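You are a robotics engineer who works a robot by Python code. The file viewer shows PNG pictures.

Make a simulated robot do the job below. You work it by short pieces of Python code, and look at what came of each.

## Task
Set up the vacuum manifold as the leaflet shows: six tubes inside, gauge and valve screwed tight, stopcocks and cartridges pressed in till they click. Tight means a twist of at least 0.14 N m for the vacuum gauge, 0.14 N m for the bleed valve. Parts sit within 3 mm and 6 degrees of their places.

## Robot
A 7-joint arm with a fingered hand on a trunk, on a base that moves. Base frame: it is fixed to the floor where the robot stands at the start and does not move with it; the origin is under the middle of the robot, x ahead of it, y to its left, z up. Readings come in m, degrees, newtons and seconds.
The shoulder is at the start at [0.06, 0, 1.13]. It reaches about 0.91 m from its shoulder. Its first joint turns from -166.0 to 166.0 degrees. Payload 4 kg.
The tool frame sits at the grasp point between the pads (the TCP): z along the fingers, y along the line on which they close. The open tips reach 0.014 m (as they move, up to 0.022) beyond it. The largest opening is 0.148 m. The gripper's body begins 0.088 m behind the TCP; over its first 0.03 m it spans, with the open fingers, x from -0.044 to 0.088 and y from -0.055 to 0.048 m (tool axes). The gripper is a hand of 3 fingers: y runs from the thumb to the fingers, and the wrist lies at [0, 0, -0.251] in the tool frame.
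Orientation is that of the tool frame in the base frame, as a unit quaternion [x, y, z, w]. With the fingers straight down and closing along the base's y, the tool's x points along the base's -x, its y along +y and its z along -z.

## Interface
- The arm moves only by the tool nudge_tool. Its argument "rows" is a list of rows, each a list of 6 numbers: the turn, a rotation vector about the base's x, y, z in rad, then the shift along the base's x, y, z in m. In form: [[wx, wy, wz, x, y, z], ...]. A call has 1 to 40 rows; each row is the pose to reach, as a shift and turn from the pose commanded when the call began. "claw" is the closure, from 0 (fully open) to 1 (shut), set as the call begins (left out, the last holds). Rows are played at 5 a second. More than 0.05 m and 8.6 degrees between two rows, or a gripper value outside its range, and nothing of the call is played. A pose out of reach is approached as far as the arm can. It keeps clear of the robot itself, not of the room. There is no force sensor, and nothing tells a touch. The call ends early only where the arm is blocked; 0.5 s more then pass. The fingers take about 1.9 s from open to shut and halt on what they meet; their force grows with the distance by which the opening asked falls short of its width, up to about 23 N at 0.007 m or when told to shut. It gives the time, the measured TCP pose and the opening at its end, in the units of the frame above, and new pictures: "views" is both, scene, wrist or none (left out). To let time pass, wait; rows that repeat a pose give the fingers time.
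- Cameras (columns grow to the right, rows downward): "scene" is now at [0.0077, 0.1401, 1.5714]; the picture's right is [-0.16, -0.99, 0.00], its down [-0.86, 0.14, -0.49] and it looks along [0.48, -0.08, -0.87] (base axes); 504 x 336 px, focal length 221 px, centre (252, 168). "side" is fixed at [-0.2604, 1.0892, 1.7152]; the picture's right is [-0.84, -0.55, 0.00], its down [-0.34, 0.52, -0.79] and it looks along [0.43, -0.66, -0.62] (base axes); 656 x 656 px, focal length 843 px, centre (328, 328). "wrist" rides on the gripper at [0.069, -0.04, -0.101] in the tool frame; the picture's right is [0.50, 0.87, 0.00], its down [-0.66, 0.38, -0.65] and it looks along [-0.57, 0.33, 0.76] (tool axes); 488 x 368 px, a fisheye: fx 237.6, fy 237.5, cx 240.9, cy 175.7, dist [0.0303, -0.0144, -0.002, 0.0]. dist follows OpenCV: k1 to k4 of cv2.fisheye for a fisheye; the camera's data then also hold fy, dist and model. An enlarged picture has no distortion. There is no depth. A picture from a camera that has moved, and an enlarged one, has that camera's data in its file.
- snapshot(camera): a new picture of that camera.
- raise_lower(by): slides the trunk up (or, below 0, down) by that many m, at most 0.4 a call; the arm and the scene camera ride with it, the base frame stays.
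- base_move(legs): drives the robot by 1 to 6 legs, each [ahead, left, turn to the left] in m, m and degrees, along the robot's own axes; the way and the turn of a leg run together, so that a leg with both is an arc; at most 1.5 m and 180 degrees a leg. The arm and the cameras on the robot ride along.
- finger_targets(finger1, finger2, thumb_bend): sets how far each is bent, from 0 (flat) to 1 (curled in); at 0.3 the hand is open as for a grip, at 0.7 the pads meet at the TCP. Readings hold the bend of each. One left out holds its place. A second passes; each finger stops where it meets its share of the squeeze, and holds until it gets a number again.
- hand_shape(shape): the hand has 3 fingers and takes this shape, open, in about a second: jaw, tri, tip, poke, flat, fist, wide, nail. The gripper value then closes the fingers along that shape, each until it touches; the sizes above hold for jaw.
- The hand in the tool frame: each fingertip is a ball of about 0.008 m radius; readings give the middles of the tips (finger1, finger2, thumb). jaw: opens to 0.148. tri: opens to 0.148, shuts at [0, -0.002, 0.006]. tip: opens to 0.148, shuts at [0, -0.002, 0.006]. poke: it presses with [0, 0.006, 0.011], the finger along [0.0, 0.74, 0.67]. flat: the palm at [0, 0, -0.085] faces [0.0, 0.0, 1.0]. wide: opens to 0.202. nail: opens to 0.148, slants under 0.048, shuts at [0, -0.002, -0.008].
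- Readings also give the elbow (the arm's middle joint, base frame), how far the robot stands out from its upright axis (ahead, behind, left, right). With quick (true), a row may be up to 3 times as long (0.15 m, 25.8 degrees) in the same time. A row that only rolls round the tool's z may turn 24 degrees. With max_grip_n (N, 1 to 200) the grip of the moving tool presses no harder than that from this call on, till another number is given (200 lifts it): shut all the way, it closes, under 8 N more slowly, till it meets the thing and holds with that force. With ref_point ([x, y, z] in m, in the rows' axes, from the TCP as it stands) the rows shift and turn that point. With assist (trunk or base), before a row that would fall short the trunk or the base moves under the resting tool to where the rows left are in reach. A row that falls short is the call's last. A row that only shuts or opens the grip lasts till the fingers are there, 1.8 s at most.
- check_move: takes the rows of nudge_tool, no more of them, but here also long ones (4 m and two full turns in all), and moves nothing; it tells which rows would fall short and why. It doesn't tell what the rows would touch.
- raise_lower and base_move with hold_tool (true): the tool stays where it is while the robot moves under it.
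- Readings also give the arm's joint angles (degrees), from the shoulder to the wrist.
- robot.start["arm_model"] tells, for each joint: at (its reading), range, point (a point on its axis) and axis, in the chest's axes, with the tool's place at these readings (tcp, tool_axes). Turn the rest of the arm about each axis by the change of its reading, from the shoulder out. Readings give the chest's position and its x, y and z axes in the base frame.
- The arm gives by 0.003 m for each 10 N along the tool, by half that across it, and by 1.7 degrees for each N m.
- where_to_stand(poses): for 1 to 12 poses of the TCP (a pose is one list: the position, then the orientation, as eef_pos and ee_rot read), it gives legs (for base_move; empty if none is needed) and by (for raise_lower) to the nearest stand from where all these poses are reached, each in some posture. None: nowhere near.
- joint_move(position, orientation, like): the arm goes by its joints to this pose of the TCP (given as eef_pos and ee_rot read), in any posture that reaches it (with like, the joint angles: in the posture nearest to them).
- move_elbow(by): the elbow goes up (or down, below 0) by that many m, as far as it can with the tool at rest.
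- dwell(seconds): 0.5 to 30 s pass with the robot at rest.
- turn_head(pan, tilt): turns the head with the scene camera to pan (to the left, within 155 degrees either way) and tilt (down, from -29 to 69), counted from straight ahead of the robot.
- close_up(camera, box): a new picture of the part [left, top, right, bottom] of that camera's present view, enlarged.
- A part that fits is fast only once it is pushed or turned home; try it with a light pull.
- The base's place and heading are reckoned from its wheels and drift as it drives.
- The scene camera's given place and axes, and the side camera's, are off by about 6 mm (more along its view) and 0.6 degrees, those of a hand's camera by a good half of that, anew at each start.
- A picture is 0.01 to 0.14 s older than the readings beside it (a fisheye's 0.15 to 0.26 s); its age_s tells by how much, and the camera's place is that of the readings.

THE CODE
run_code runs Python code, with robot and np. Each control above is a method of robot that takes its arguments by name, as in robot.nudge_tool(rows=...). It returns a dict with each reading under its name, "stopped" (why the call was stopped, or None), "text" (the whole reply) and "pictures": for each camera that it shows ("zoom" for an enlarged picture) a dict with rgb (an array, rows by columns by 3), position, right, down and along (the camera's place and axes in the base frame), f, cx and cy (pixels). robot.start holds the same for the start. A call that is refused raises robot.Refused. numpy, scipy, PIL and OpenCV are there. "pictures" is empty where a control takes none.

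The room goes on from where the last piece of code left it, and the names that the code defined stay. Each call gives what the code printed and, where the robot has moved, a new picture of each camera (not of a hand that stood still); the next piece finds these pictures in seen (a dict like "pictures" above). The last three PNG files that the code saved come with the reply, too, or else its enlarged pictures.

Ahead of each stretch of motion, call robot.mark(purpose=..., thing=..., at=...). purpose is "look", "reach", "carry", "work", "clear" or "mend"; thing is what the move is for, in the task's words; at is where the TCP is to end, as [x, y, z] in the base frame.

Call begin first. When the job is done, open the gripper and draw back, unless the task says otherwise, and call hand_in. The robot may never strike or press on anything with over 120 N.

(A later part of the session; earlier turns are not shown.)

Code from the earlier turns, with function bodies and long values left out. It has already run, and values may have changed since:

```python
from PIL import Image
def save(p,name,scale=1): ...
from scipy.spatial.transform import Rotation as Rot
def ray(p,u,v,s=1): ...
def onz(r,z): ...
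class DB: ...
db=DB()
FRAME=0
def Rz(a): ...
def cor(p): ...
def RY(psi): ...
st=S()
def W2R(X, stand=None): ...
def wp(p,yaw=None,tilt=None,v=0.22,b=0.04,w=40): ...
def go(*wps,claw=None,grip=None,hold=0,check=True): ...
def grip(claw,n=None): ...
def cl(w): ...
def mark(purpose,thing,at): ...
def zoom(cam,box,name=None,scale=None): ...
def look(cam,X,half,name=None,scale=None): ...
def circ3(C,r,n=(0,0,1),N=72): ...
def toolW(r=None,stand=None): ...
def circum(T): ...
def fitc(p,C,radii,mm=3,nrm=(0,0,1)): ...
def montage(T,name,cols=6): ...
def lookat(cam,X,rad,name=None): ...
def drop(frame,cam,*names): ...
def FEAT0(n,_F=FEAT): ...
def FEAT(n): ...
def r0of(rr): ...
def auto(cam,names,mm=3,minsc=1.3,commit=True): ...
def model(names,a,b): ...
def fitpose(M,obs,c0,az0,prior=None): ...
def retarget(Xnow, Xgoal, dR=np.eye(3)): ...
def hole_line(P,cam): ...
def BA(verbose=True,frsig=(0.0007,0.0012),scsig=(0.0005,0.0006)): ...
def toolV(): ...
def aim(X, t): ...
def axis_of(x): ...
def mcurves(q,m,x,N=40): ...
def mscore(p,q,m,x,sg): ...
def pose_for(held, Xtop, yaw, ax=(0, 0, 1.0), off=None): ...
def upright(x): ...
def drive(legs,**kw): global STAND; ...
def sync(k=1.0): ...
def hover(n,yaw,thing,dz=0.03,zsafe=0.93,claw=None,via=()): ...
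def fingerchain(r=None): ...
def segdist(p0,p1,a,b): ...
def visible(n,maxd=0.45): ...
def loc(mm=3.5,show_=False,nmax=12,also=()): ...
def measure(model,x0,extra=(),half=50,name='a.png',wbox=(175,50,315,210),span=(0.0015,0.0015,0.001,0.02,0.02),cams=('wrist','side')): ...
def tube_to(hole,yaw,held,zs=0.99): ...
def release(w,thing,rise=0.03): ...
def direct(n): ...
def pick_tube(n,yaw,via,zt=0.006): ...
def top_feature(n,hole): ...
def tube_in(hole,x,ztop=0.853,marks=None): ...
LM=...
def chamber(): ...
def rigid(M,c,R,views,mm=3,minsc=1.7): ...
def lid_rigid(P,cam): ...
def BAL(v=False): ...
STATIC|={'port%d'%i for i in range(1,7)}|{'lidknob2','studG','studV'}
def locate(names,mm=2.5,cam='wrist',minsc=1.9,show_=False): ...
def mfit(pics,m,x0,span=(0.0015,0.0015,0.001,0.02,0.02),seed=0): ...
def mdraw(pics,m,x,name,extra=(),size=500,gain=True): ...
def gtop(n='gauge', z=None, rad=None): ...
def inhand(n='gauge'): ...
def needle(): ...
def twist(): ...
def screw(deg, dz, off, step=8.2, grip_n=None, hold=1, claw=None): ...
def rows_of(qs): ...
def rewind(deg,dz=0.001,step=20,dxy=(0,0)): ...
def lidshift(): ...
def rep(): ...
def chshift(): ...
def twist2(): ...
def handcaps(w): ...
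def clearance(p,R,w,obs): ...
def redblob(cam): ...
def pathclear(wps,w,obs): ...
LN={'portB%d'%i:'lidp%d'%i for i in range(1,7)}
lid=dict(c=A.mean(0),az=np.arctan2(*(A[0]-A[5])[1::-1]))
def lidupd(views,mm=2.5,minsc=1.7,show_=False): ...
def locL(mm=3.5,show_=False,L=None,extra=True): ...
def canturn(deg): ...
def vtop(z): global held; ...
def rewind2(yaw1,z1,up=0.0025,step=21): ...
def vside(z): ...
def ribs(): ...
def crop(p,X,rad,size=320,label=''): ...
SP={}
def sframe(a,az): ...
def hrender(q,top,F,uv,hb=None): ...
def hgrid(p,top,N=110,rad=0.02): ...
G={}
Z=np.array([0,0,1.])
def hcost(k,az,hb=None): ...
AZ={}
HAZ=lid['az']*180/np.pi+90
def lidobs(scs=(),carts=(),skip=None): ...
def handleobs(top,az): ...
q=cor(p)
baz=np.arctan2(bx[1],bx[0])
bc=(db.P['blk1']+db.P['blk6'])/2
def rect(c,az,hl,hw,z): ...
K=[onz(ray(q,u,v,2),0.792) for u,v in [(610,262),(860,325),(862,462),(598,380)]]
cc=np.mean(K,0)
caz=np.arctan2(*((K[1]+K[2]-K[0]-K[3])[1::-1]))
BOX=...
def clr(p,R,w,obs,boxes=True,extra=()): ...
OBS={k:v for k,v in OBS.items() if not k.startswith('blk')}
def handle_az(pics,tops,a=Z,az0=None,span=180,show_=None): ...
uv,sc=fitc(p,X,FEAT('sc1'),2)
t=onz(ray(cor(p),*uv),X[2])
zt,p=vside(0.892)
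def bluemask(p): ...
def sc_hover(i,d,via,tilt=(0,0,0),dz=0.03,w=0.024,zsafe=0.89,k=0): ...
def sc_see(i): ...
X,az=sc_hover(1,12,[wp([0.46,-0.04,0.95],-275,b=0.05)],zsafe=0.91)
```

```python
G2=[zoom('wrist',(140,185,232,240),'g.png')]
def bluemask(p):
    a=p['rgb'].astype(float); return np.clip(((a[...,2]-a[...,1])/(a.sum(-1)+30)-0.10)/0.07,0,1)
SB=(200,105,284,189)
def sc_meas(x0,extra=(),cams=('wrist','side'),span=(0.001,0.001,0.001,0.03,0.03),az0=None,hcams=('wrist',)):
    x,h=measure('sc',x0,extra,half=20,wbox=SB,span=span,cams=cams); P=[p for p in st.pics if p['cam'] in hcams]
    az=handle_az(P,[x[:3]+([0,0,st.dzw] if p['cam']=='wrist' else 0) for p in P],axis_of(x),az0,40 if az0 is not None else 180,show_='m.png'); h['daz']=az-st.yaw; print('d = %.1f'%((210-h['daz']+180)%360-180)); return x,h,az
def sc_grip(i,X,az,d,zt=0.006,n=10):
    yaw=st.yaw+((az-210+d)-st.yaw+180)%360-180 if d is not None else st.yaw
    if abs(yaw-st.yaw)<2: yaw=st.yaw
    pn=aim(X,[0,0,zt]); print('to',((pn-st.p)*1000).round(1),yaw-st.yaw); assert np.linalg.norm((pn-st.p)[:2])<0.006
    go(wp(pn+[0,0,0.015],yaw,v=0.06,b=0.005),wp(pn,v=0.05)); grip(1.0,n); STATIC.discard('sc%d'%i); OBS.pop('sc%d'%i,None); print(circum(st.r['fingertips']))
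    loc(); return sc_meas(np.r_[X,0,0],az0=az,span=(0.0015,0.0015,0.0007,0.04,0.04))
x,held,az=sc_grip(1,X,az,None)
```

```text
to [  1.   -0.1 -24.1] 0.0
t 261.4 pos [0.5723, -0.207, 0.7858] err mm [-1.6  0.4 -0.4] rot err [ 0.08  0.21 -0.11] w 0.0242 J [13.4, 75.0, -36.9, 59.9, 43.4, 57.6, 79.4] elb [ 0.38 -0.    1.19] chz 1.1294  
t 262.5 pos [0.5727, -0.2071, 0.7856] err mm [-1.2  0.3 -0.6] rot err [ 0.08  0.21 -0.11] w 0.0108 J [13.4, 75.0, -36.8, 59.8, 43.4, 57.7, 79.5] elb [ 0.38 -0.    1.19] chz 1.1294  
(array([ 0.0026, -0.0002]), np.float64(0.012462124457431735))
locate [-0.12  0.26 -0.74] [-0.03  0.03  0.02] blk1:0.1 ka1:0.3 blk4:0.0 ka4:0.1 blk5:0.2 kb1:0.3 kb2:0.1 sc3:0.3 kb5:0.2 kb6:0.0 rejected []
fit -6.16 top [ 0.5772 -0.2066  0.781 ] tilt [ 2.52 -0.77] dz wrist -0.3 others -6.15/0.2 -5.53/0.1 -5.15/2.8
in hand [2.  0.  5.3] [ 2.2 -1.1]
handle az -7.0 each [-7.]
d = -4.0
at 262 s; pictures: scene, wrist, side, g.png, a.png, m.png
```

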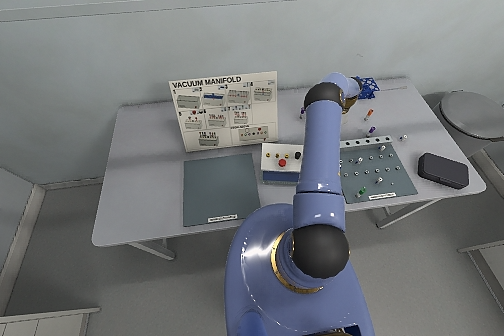

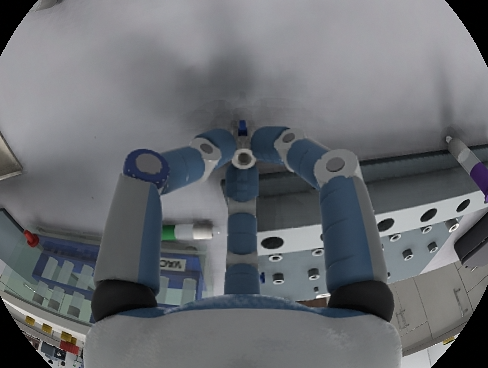

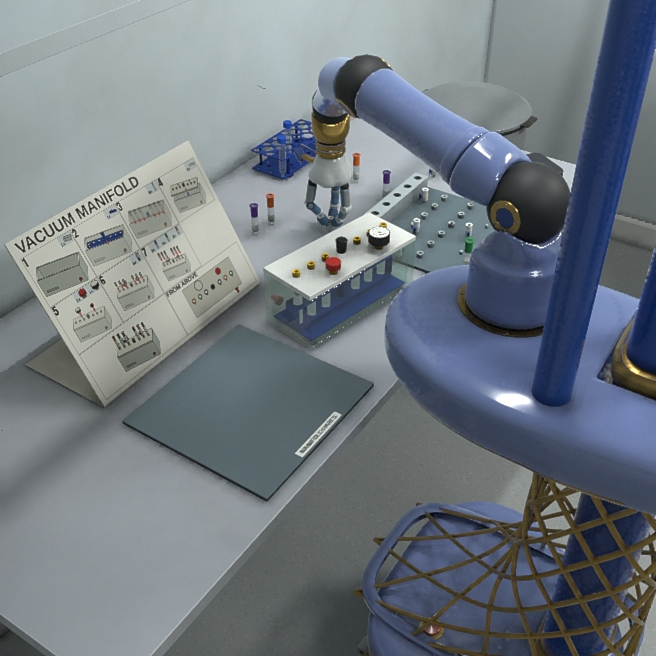

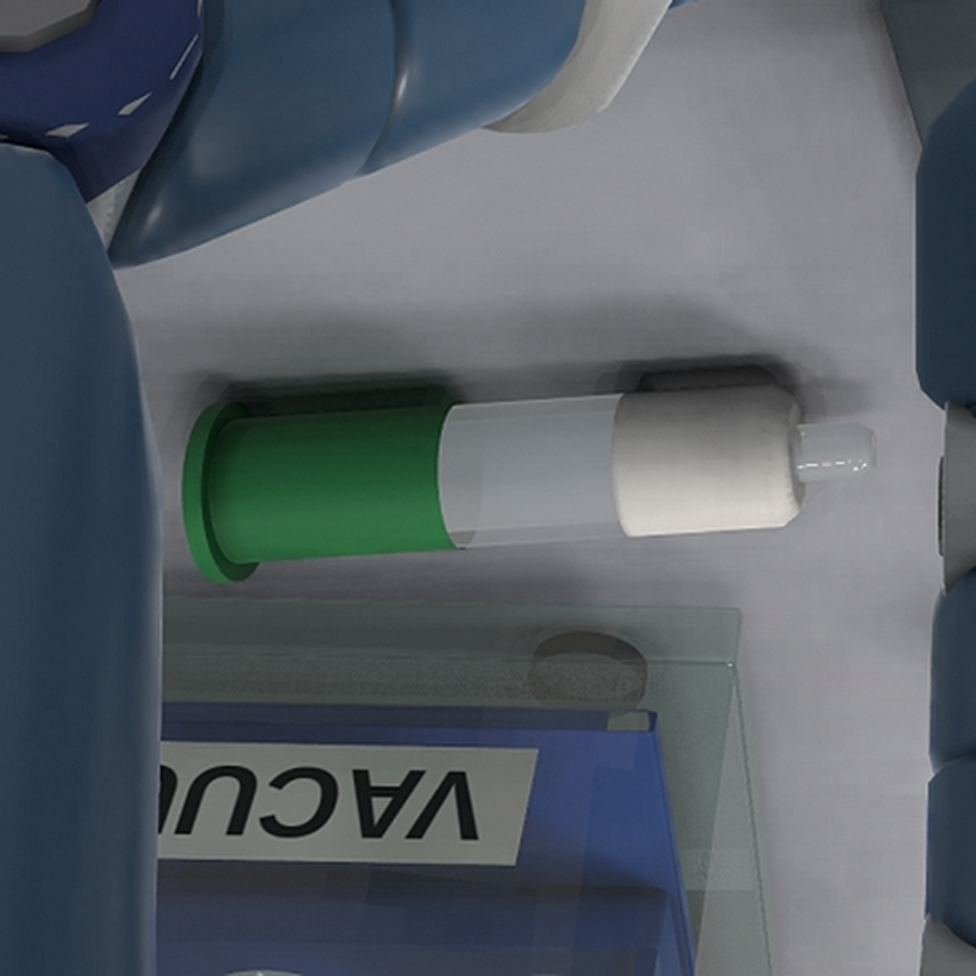

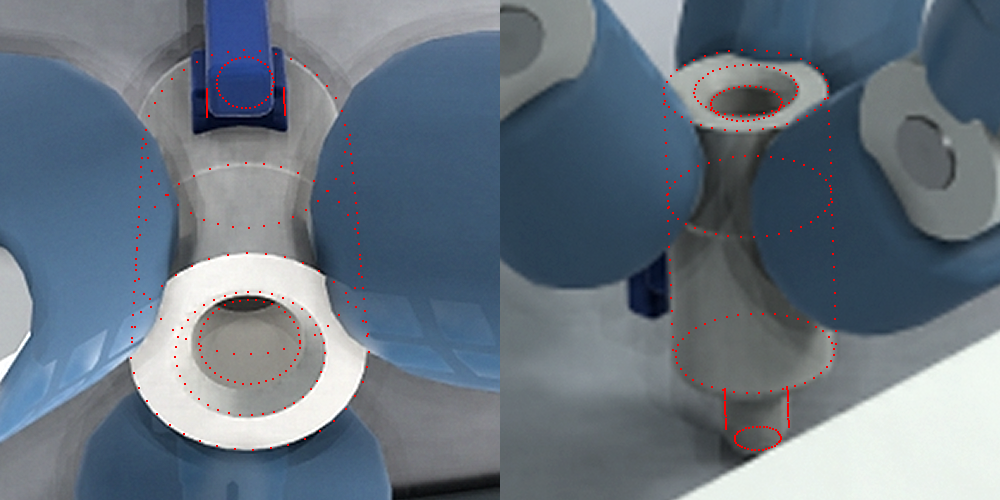

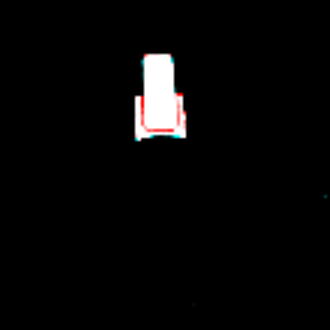

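```python
def lid_loc(i=None,show_=False):
    L=[n for n in ['portB1','portB2','portB3','portB4','portB5','portB6','lidknob3'] if n in db.P and n not in FILLED]+list(TOPS)
    N=[n for n in L if visible(n)]; E=sorted([n for n in STATIC if visible(n,0.45)],key=lambda n:np.linalg.norm(db.P[n]-toolV()[0]))[:6]
    db.fr.pop(('wrist',FRAME),None); drop(FRAME,'wrist'); locate(N+E,mm=3.5,show_=show_,minsc=1.8); db.obs=[o for o in db.obs if o[0] not in LN and o[0] not in TOPS]
FILLED=set(); TOPS=set()
def sc_to(port,held,mid,gap=0.006,kt=1.0,zs=0.95):
    P=db.P['portB%d'%port]; HAZ=np.degrees(lid['az'])+90; yaw=HAZ-held['daz']; yaw=-222+(yaw+222+180)%360-180
    h2=dict(top=held['top'],ax=held['ax']*kt+np.array([0,0,-(1-kt)])); h2['ax']/=np.linalg.norm(h2['ax'])
    pn,y,tl=pose_for(h2,P+[0,0,0.034+gap],yaw); mark('carry','stopcock',pn-[0,0,0.008+gap])
    go(*mid,wp([pn[0],pn[1],zs],y,tl,b=0.02),wp(pn,v=0.08),hold=2)
    return sc_over(port,held)
def sc_over(port,held,cams=('wrist','side')):
    P=db.P['portB%d'%port]; lid_loc(); o,Rt=toolV(); x,h,az=sc_meas(np.r_[o+Rt@held['top'],(Rt@held['ax'])[:2]],[circ3(P,0.003),circ3(P,0.007)],cams=cams,az0=st.yaw+held['daz'],span=(0.001,0.001,0.001,0.025,0.025))
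    print('tip-port',((x[:3]-axis_of(x)*0.034-P)*1000).round(2),'top-port',((x[:3]-P)*1000).round(2),'handle err %.1f'%((az-np.degrees(lid['az'])-90+180)%360-180)); return x,h,az
p=st.p
x,held,az=sc_to(6,held,[wp([p[0],p[1],0.84],v=0.12,b=0.02),wp([p[0]-0.025,p[1]+0.06,0.95],b=0.06)],kt=0.7)
```

```text
t 265.8 pos [0.4406, 0.1104, 0.9236] err mm [-0.7  0.2  0.3] rot err [-0.09  0.03  0.02] w 0.0103 J [-41.9, 31.8, -47.2, 123.1, 37.2, 38.5, 105.8] elb [0.23 0.21 1.4 ] chz 1.129  
locate [ 0.15 -0.73  0.46] [-0.05 -0.01  0.08] portB1:0.5 portB2:0.4 portB3:0.7 portB4:0.8 portB5:0.7 lidknob3:0.5 gre1:0.9 rejected []
fit -6.36 top [0.443  0.1096 0.9188] tilt [ 0.22 -0.72] dz wrist 0.3 others -6.36/0.1 -6.33/0.2 -6.30/0.2
in hand [2.4 0.3 4.5] [ 2.2 -0.3]
handle az -11.3 each [-11.3]
d = -5.5
tip-port [-0.    0.74  6.71] top-port [ 0.13  0.32 40.71] handle err 1.5
at 266 s; pictures: scene, wrist, side, a.png, m.png
```

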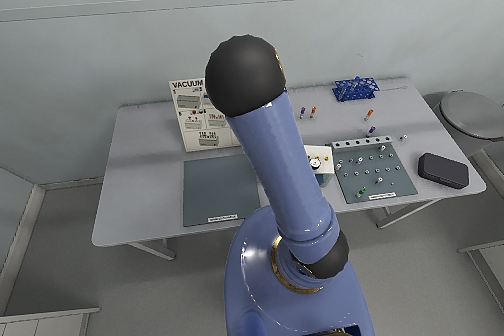

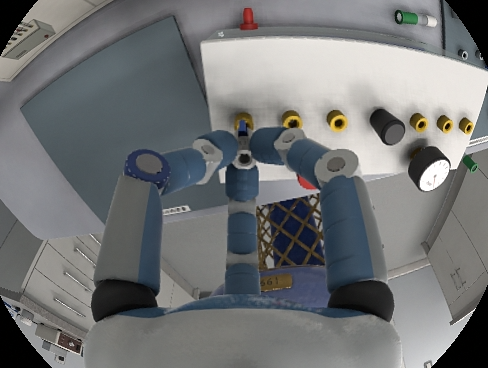

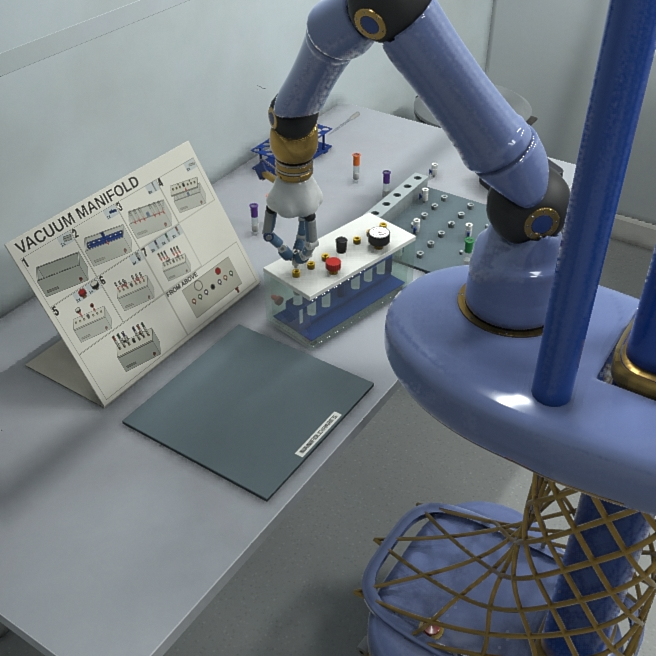

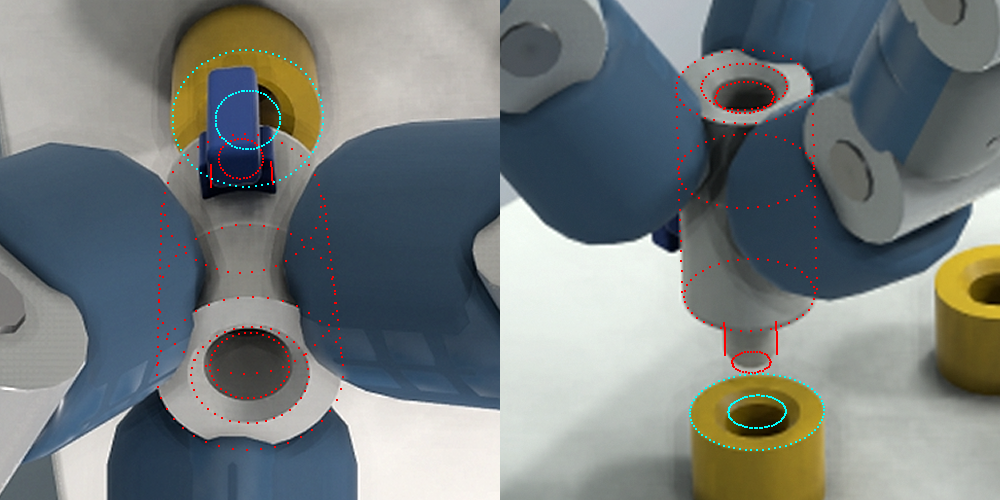

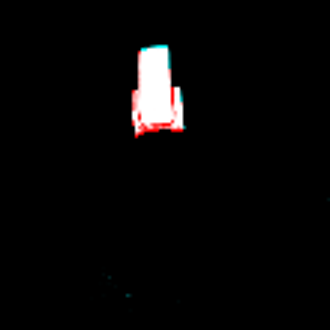

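```python
G2.append(zoom('wrist',(385,2,450,36)))
def sc_in(port,x,az,over=0.0,n=None):
    P=db.P['portB%d'%port]; e=(az-np.degrees(lid['az'])-90+180)%360-180; tip=x[:3]-axis_of(x)*0.034
    pn,y,tl=retarget(tip,P+[0,0,0.002],Rz(np.radians(-e))@upright(x)); print('corr',((pn-st.p)*1000).round(1),round(y-st.yaw,1),np.degrees(tl).round(1))
    go(wp(pn,y,tl,v=0.02,w=6,b=0.001),wp(pn-[0,0,0.010+over],v=0.015),hold=2,claw=None if n is None else 1.0,grip=n)
def sc_chk(port,h=0.026):
    P=db.P['portB%d'%port]; lid_loc(); x,hd,az=sc_meas(np.r_[P+[0,0,h],0,0],[circ3(P,0.007)],az0=np.degrees(lid['az'])+90,span=(0.0007,0.0007,0.0015,0.015,0.015))
    print('top-port',((x[:3]-P)*1000).round(2),'handle err %.1f'%((az-np.degrees(lid['az'])-90+180)%360-180),'tool z: seen %.4f read %.4f cmd %.4f'%(toolV()[0][2],toolW()[0][2],st.p[2]),circum(st.r['fingertips'])); return x,hd,az
sc_in(6,x,az); x,held,az=sc_chk(6,0.027)
```

```text
corr [-0.1 -0.2 -4.7] -1.5 [-1.4 -1.8  0. ]
t 267.3 pos [0.4418, 0.1096, 0.909] err mm [ 0.6 -0.4  0.5] rot err [ 0.15 -0.06  0.13] w 0.0104 J [-40.5, 33.8, -45.4, 123.5, 39.6, 36.2, 105.3] elb [0.23 0.22 1.4 ] chz 1.129  
locate [ 0.04 -0.86  0.08] [ 0.01 -0.02  0.02] portB2:0.3 portB3:0.3 portB4:0.8 lidknob3:0.5 rejected []
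fit -5.59 top [0.4428 0.1095 0.9059] tilt [ 0.5 -1. ] dz wrist 0.4 others -5.57/0.3 -5.57/0.3 -5.55/0.2
in hand [ 1.  -0.   2.6] [ 3.3 -0.3]
handle az -16.5 each [-16.5]
d = -1.7
top-port [ 0.    0.24 27.81] handle err -3.8 tool z: seen 0.9085 read 0.9090 cmd 0.9085 (array([0.0025, 0.0007]), np.float64(0.012110454711408777))
at 267 s; pictures: scene, wrist, side, a.png, m.png
```

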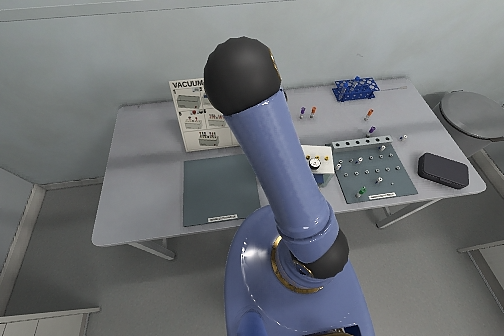

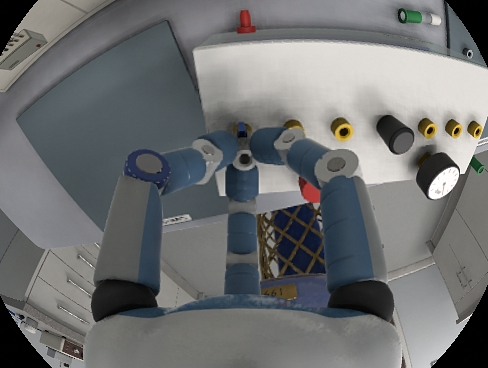

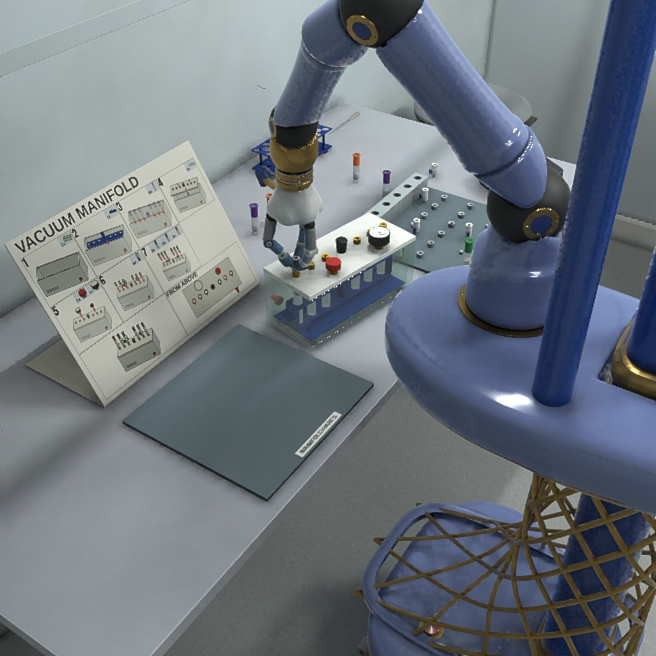

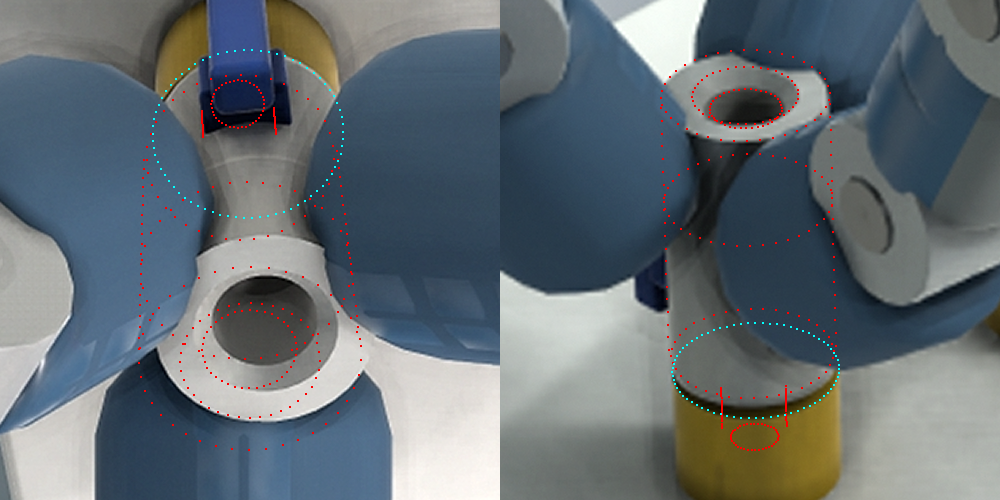

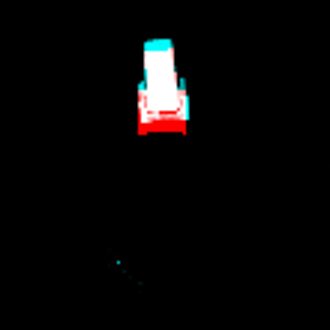

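```python
P=db.P['portB6']; o,Rt=toolV()
xw,hw=measure('sc',np.r_[o+Rt@np.array([0.0024,0.0003,0.0042]),0,0],[circ3(P,0.007)],half=20,wbox=SB,span=(0.001,0.001,0.001,0.02,0.02),cams=('wrist',),name='w.png'); print((xw[:3]-P)*1000)
xs,hs=measure('sc',np.r_[P+[0,0,0.027],0,0],[circ3(P,0.007)],half=20,wbox=SB,span=(0.0002,0.0002,0.001,0.01,0.01),cams=('side',),name='s.png'); print((xs[:3]-P)*1000)
lid_loc(show_=True); print(toolV()[0],toolW()[0])
```

```text
fit -2.77 top [0.4437 0.1082 0.9046] tilt [ 0.56 -0.98] dz wrist 0.5 others -2.76/0.5 -2.76/0.6 -2.63/2.5
in hand [2.5 0.2 3.9] [ 3.3 -0.4]
[ 0.9006 -1.0784 26.5901]
fit -3.29 top [0.443  0.1094 0.9057] tilt [-0.   -0.16] dz wrist 0.0 others -3.28/0.1 -3.28/0.1 -3.28/0.1
in hand [ 1.2 -0.1  2.8] [ 2.3 -0.5]
[ 0.1496  0.1164 27.6356]
locate [ 0.04 -0.87  0.08] [ 0.01 -0.02  0.03] portB2:0.3 portB3:0.3 portB4:0.8 lidknob3:0.5 rejected []
[0.4421 0.1103 0.9085] [0.4418 0.1103 0.909 ]
at 267 s; pictures: w.png, s.png, m.png
```

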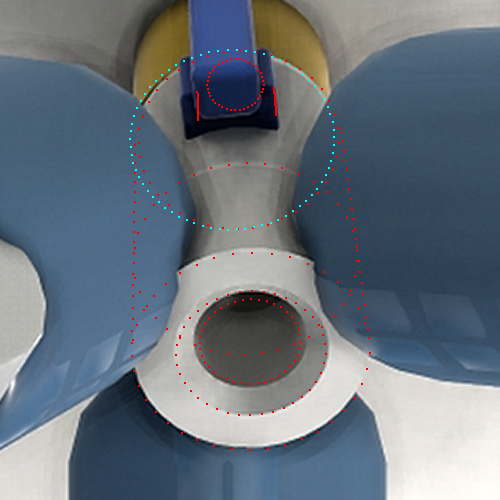

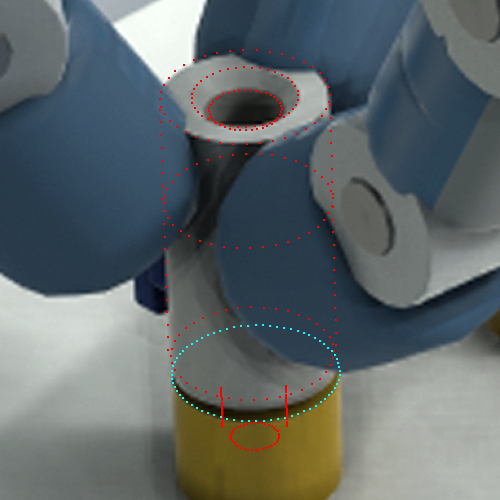

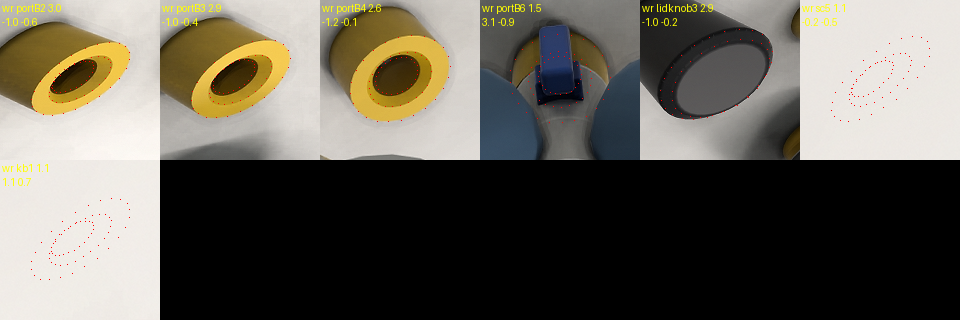

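```python
def sc_chk(port,held,h=0.026):
    P=db.P['portB%d'%port]; FILLED.add('portB%d'%port); lid_loc(); o,Rt=toolV(); X=o+Rt@held['top']; X[2]=P[2]+h
    x,hd,az=sc_meas(np.r_[X,0,0],[circ3(P,0.007)],az0=np.degrees(lid['az'])+90,span=(0.0008,0.0008,0.001,0.02,0.02))
    print('top-port',((x[:3]-P)*1000).round(2),'handle err %.1f'%((az-np.degrees(lid['az'])-90+180)%360-180),'tool z: seen %.4f read %.4f cmd %.4f'%(toolV()[0][2],toolW()[0][2],st.p[2]),circum(st.r['fingertips'])); return x,hd,az
mark('work','stopcock',st.p+[0,0,-0.004])
go(wp(st.p+[-0.0006,0.0007,-0.004],v=0.008),hold=2,claw=1.0,grip=22)
x,held,az=sc_chk(6,hw)
look('side',P+[0,0,0.01],14,'s.png');
```

```text
t 268.4 pos [0.4424, 0.1109, 0.908] err mm [1.8 0.2 3.5] rot err [ 0.1  -0.16  0.13] w 0.0113 J [-40.5, 33.8, -45.1, 123.8, 40.0, 35.7, 105.2] elb [0.24 0.22 1.39] chz 1.1291  
locate [ 0.75 -0.63  0.97] [ 0.   -0.02  0.03] portB2:0.1 portB3:0.5 portB4:0.6 lidknob3:0.2 rejected []
fit -5.92 top [0.4427 0.1095 0.9044] tilt [ 0.55 -0.26] dz wrist -0.1 others -5.88/0.1 -5.88/0.1 -5.86/0.0
in hand [2.4 0.6 2.7] [ 2.8 -1. ]
handle az -12.5 each [-12.5]
d = -5.7
top-port [-0.13  0.23 26.32] handle err 0.2 tool z: seen 0.9070 read 0.9080 cmd 0.9045 (array([0.003 , 0.0013]), np.float64(0.011343318687669758))
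at 268 s; pictures: scene, wrist, side, a.png, m.png, s.png
```

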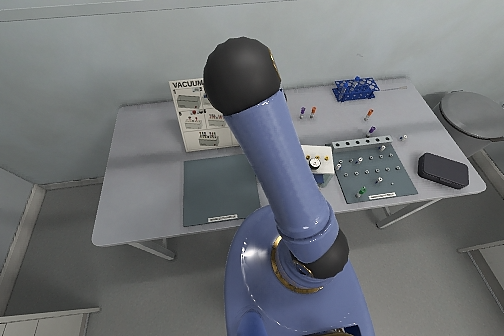

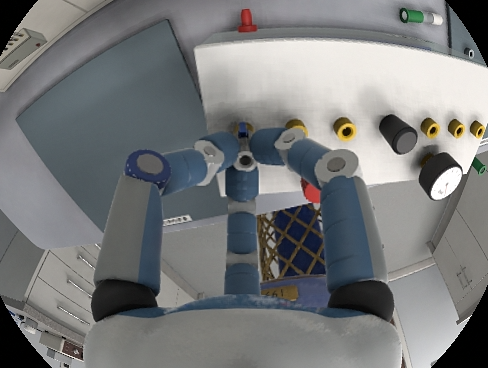

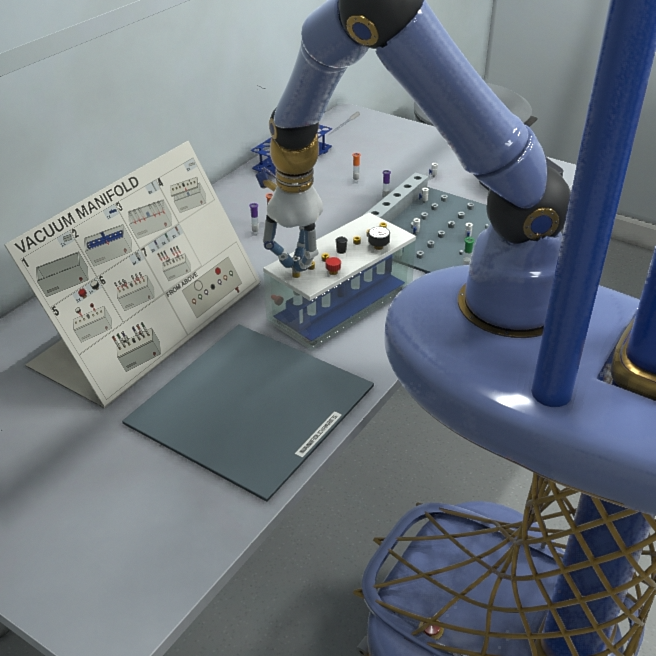

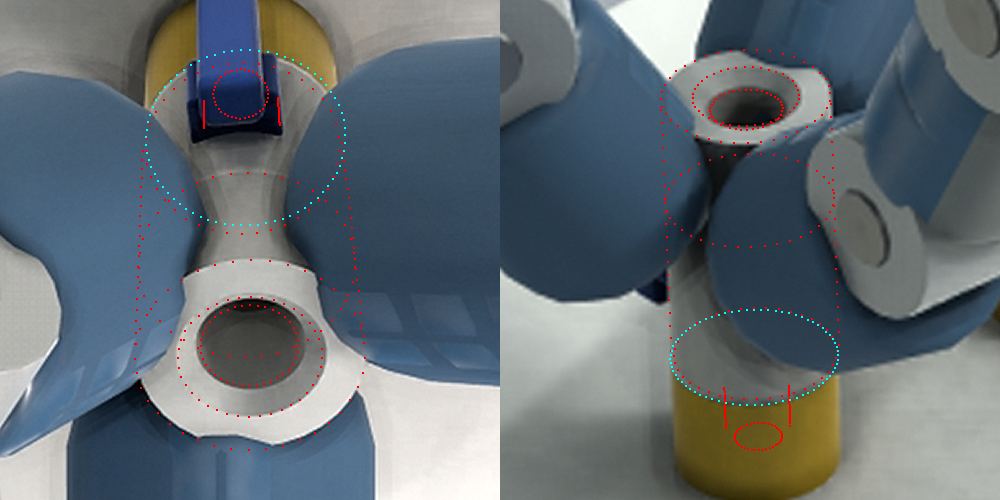

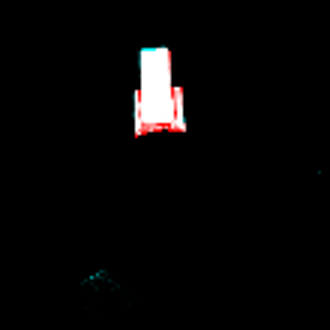

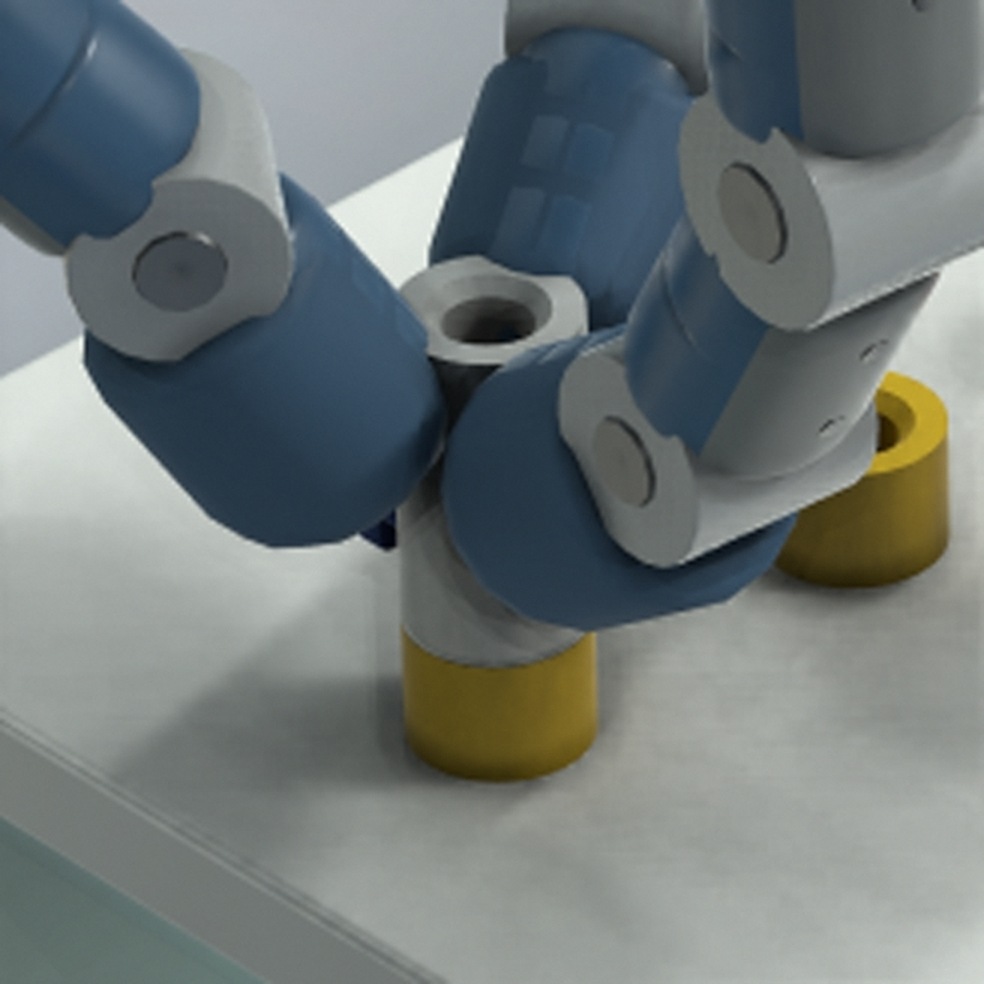

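```python
go(wp(st.p+[0,0,0.0075],v=0.01),hold=2,claw=1.0,grip=2)
h2=dict(top=held['top']+[0,0,0.003]); x,held,az=sc_chk(6,h2)
look('side',P+[0,0,0.005],22,'s.png'); print(lidshift())
```

```text
t 269.7 pos [0.4411, 0.1101, 0.9107] err mm [ 0.5 -0.6 -1.3] rot err [ 0.15 -0.06 -0.02] w 0.0104 J [-41.1, 33.3, -45.8, 123.7, 39.2, 36.3, 105.8] elb [0.23 0.22 1.4 ] chz 1.129  
locate [-0.75 -0.87  0.28] [ 0.01 -0.02  0.1 ] portB2:0.8 portB3:1.1 portB4:1.5 lidknob3:0.6 rejected []
fit -6.29 top [0.4427 0.1093 0.9057] tilt [ 0.22 -0.85] dz wrist -0.8 others -6.28/0.2 -5.84/0.6 -5.75/1.2
in hand [2.3 0.6 4.9] [ 2.9 -0.2]
handle az -11.8 each [-11.8]
d = -6.5
top-port [-0.17  0.04 27.69] handle err 1.0 tool z: seen 0.9106 read 0.9107 cmd 0.9120 (array([0.0018, 0.0007]), np.float64(0.013485379804528724))
{'port1': [0.2, -0.7], 'port4': [1.8, -1.8], 'port5': [1.9, -1.8], 'port6': [-0.0, -1.0], 'studV': [0.7, -3.4]}
at 270 s; pictures: scene, wrist, side, a.png, m.png, s.png
```

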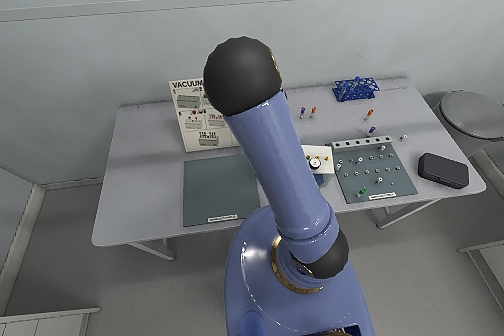

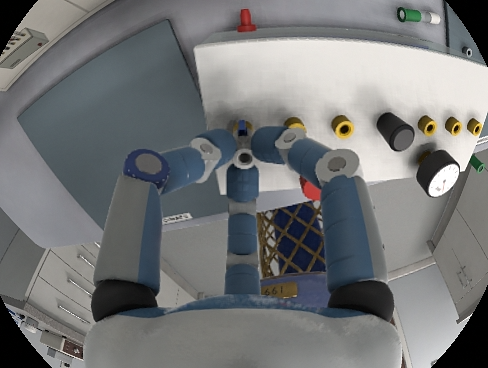

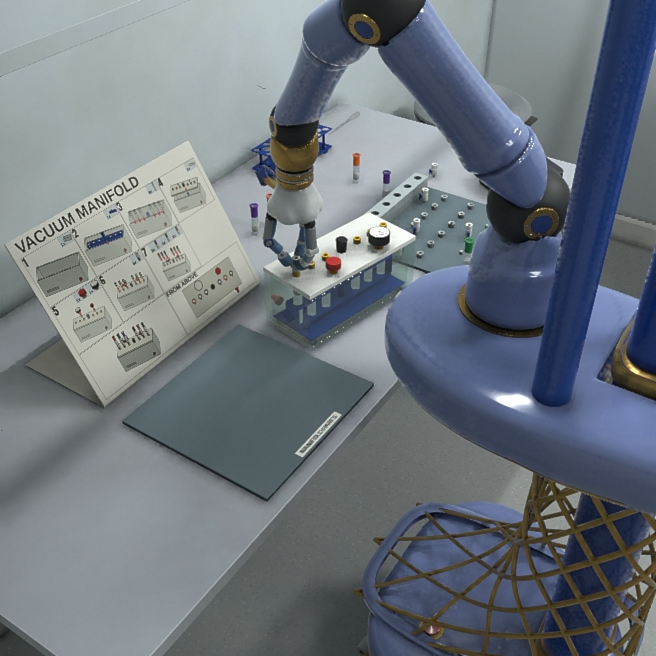

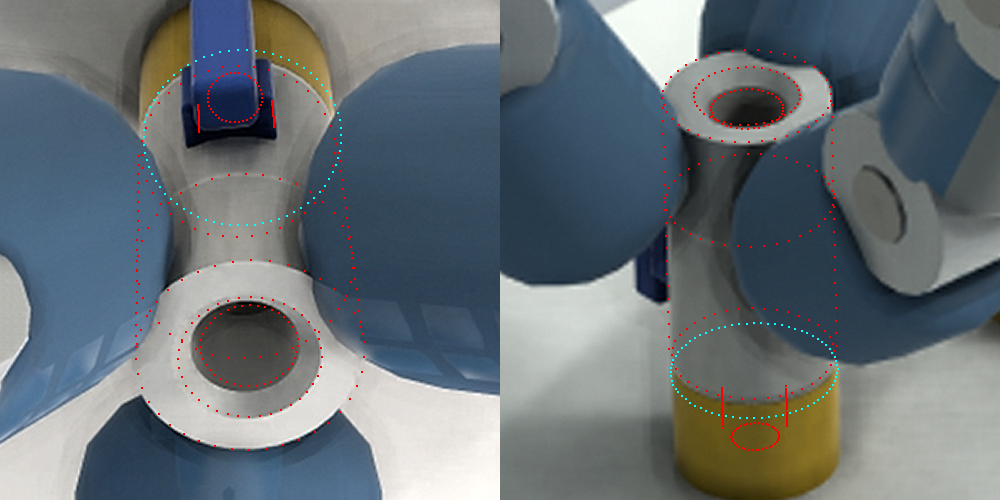

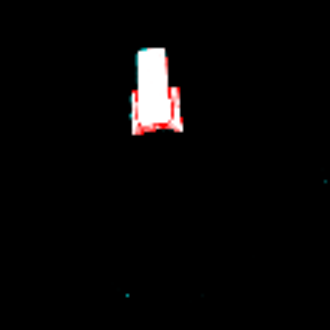

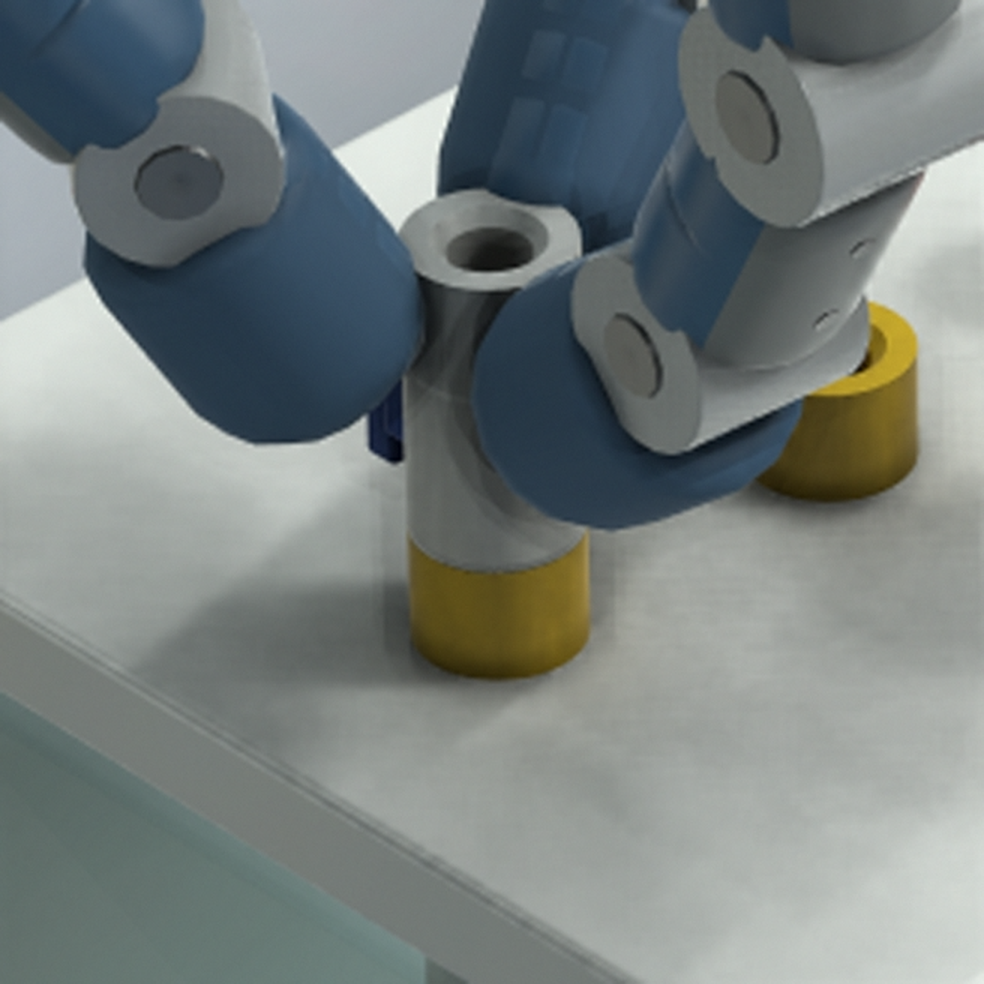

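```python
mark('clear','stopcock',st.p+[0,0,0.035]); go(wp(st.p-[0,0,0.002],v=0.01),claw=cl(0.022),grip=200,hold=1)
p=st.p
X,az=sc_hover(4,-6,[wp(p+[0,0,0.04],v=0.1,b=0.012),wp([0.43,-0.13,0.95],-165,[0,0,0],b=0.05)],w=0.022,zsafe=0.90)
def lidside(show_=False):
    N=['lidp%d'%i for i in range(1,7) if 'portB%d'%i not in FILLED]+['lidknob']+['sct%d'%i for i in range(1,7) if 'portB%d'%i in FILLED and i not in CARTS]
    lidupd({'side':N,'scene':N},minsc=1.85,mm=2.5,show_=show_)
CARTS=set()
for i in range(1,7): LM['sct%d'%i]=LM['lidp%d'%i]+[0,0,0.026]; LN['scT%d'%i]='sct%d'%i
lidside(True)
```

```text
t 270.8 pos [0.4413, 0.1118, 0.91] err mm [ 0.7  1.1 -0. ] rot err [ 0.1  -0.16  0.13] w 0.0203 J [-40.9, 33.5, -45.6, 123.7, 39.5, 36.1, 105.7] elb [0.23 0.22 1.4 ] chz 1.129  
t 275.3 pos [0.4121, -0.2842, 0.8195] err mm [0.9 1.1 1.2] rot err [-0.2  -0.12 -0.16] w 0.0205 J [35.7, 54.9, -17.0, 87.9, 21.6, 40.3, -35.2] elb [ 0.29 -0.08  1.29] chz 1.129  
locate [0.12 0.36 0.24] [ 0.04 -0.1  -0.01] sc4:0.3 ka2:0.2 kb2:0.1 ka1:0.2 blk2:0.4 kb4:0.4 kb1:0.1 blk1:0.1 kb5:0.3 blk5:0.2 kb6:0.2 ora2:0.4 rejected []
BA rms 0.43 n 735 big: []
stand 1 [-0.6  0.4] 0.12; stand 2 [-0.3  0.6] 0.23; stand 3 [ 0.8 -2.6] 0.43; frame off [0.  0.3 0.2] [ 0.03 -0.08  0.  ]
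sc4 direct-map [-0. -0.  0.] score 2.4
in tool [-0.8 -0.6 31.4]
handle az 98.8 each [98.8]
pose [0.4186 0.0019 0.8781] tilt [-0.  0.] az -102.78 res [0.3, 0.2, 0.1, 0.3, 0.2, 0.2]
[('lidp1', 'si'), ('lidp3', 'si'), ('lidp4', 'si'), ('lidp5', 'si'), ('lidknob', 'si'), ('sct6', 'si')] lid moved [ 0.11 -0.18 -0.  ] 0.01
at 275 s; pictures: scene, wrist, side, a.png, m.png
```

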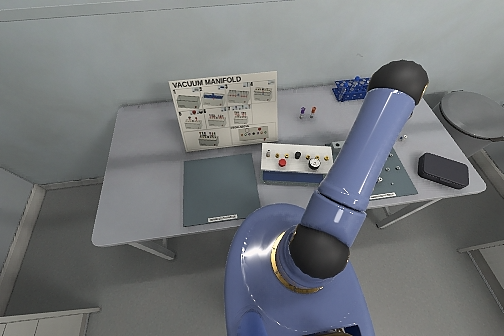

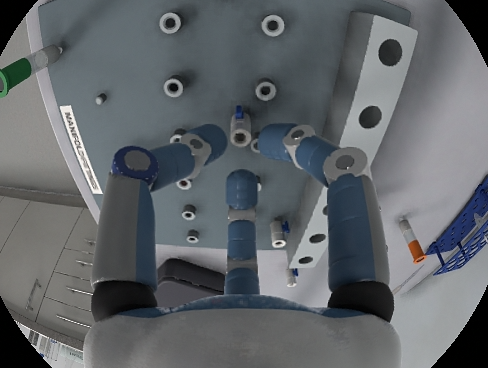

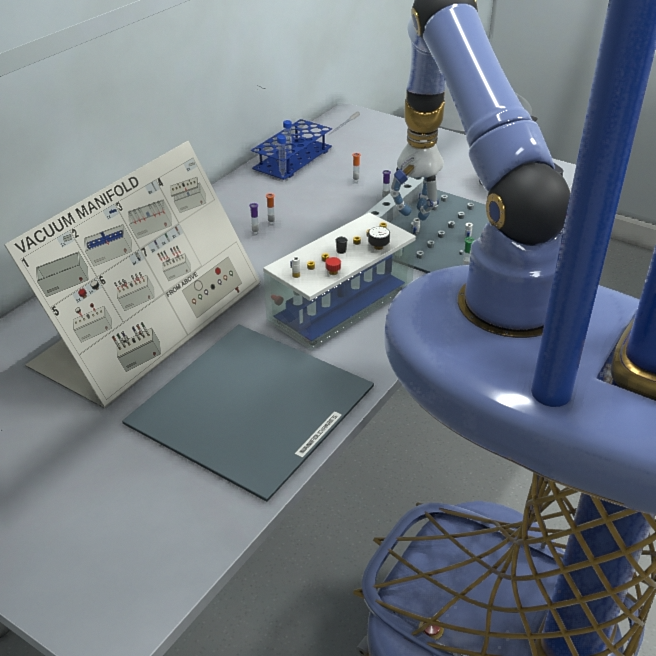

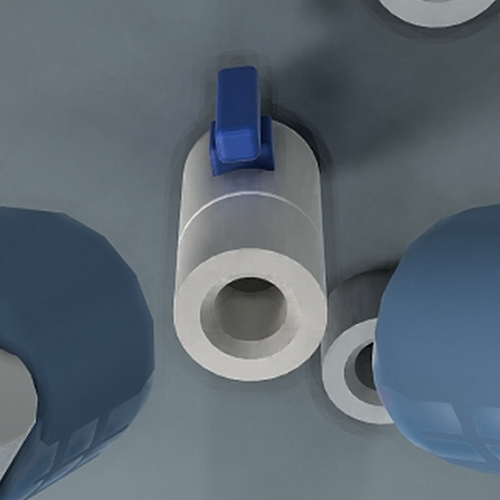

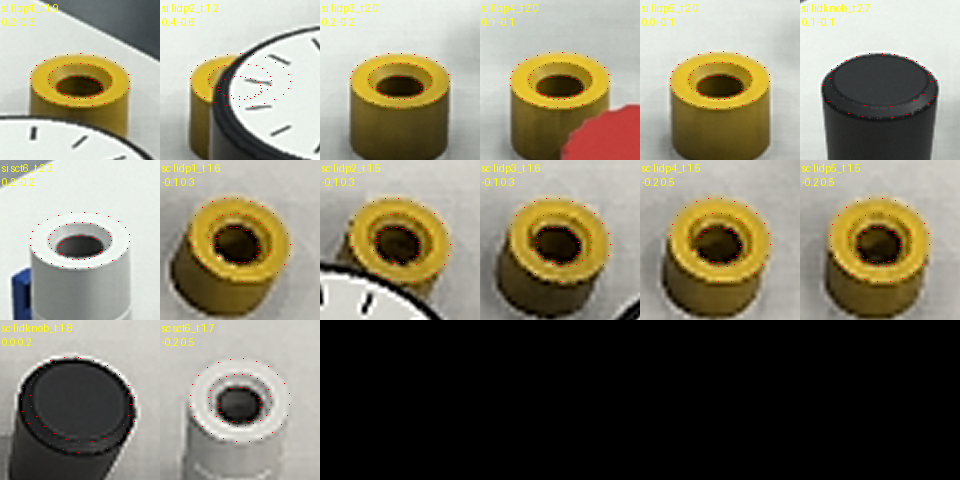

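```python
TOPS.add('scT6')
def sc_grip(i,X,az,d,zt=0.006,n=10,w=None):
    yaw=st.yaw+((az-210+d)-st.yaw+180)%360-180 if d is not None else st.yaw
    if abs(yaw-st.yaw)<2: yaw=st.yaw
    pn=aim(X,[0,0,zt]); print('to',((pn-st.p)*1000).round(1),yaw-st.yaw); assert np.linalg.norm((pn-st.p)[:2])<0.007
    go(wp(pn+[0,0,0.017],yaw,v=0.06,b=0.004),wp(pn,v=0.05),claw=None if w is None else cl(w)); grip(1.0,n); STATIC.discard('sc%d'%i); OBS.pop('sc%d'%i,None); print(circum(st.r['fingertips']))
    loc(); return sc_meas(np.r_[X,0,0],az0=az,span=(0.0015,0.0015,0.0007,0.04,0.04))
x,held,az=sc_grip(4,X,az,-8,zt=0.0078,w=0.025)
for dd in (210-held['daz'],): print(dd,[ (w,round(clr(db.P['portB5']+[0,0,0.026+0.004],RY(HAZ-210+dd),w,lidobs([6],skip=5))[0]*1000,1)) for w in (0.009,0.02)])
```

```text
to [ -0.8  -0.5 -23.6] 0.0
t 276.3 pos [0.4112, -0.2856, 0.7956] err mm [0.8 0.2 0.8] rot err [-0.2  -0.12 -0.16] w 0.0239 J [36.5, 57.9, -16.1, 86.8, 22.2, 38.2, -35.6] elb [ 0.3  -0.09  1.28] chz 1.129  
t 277.4 pos [0.4112, -0.2854, 0.7956] err mm [0.8 0.4 0.8] rot err [-0.35 -0.08 -0.16] w 0.0084 J [36.5, 57.9, -16.1, 86.9, 22.2, 38.1, -35.6] elb [ 0.3  -0.09  1.28] chz 1.1289  
(array([ 0.0003, -0.0007]), np.float64(0.011706814873020869))
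locate [-0.69  0.74  0.02] [-0.03 -0.01  0.1 ] ka2:0.2 kb2:0.2 ka1:0.3 blk2:0.1 kb4:0.5 kb1:0.5 blk1:0.1 kb5:0.3 sc3:0.3 kb6:0.5 blk6:0.3 ora2:0.6 rejected []
fit -6.32 top [ 0.4152 -0.2845  0.7886] tilt [ 3.14 -0.65] dz wrist -0.0 others -6.32/0.2 -6.31/0.2 -6.31/0.1
in hand [1.1 0.4 7.3] [0.7 3.4]
handle az 95.8 each [95.8]
d = -3.2
-3.1666666666666856 [(0.009, np.float64(3.1)), (0.02, np.float64(2.6))]
at 277 s; pictures: scene, wrist, side, a.png, m.png
```

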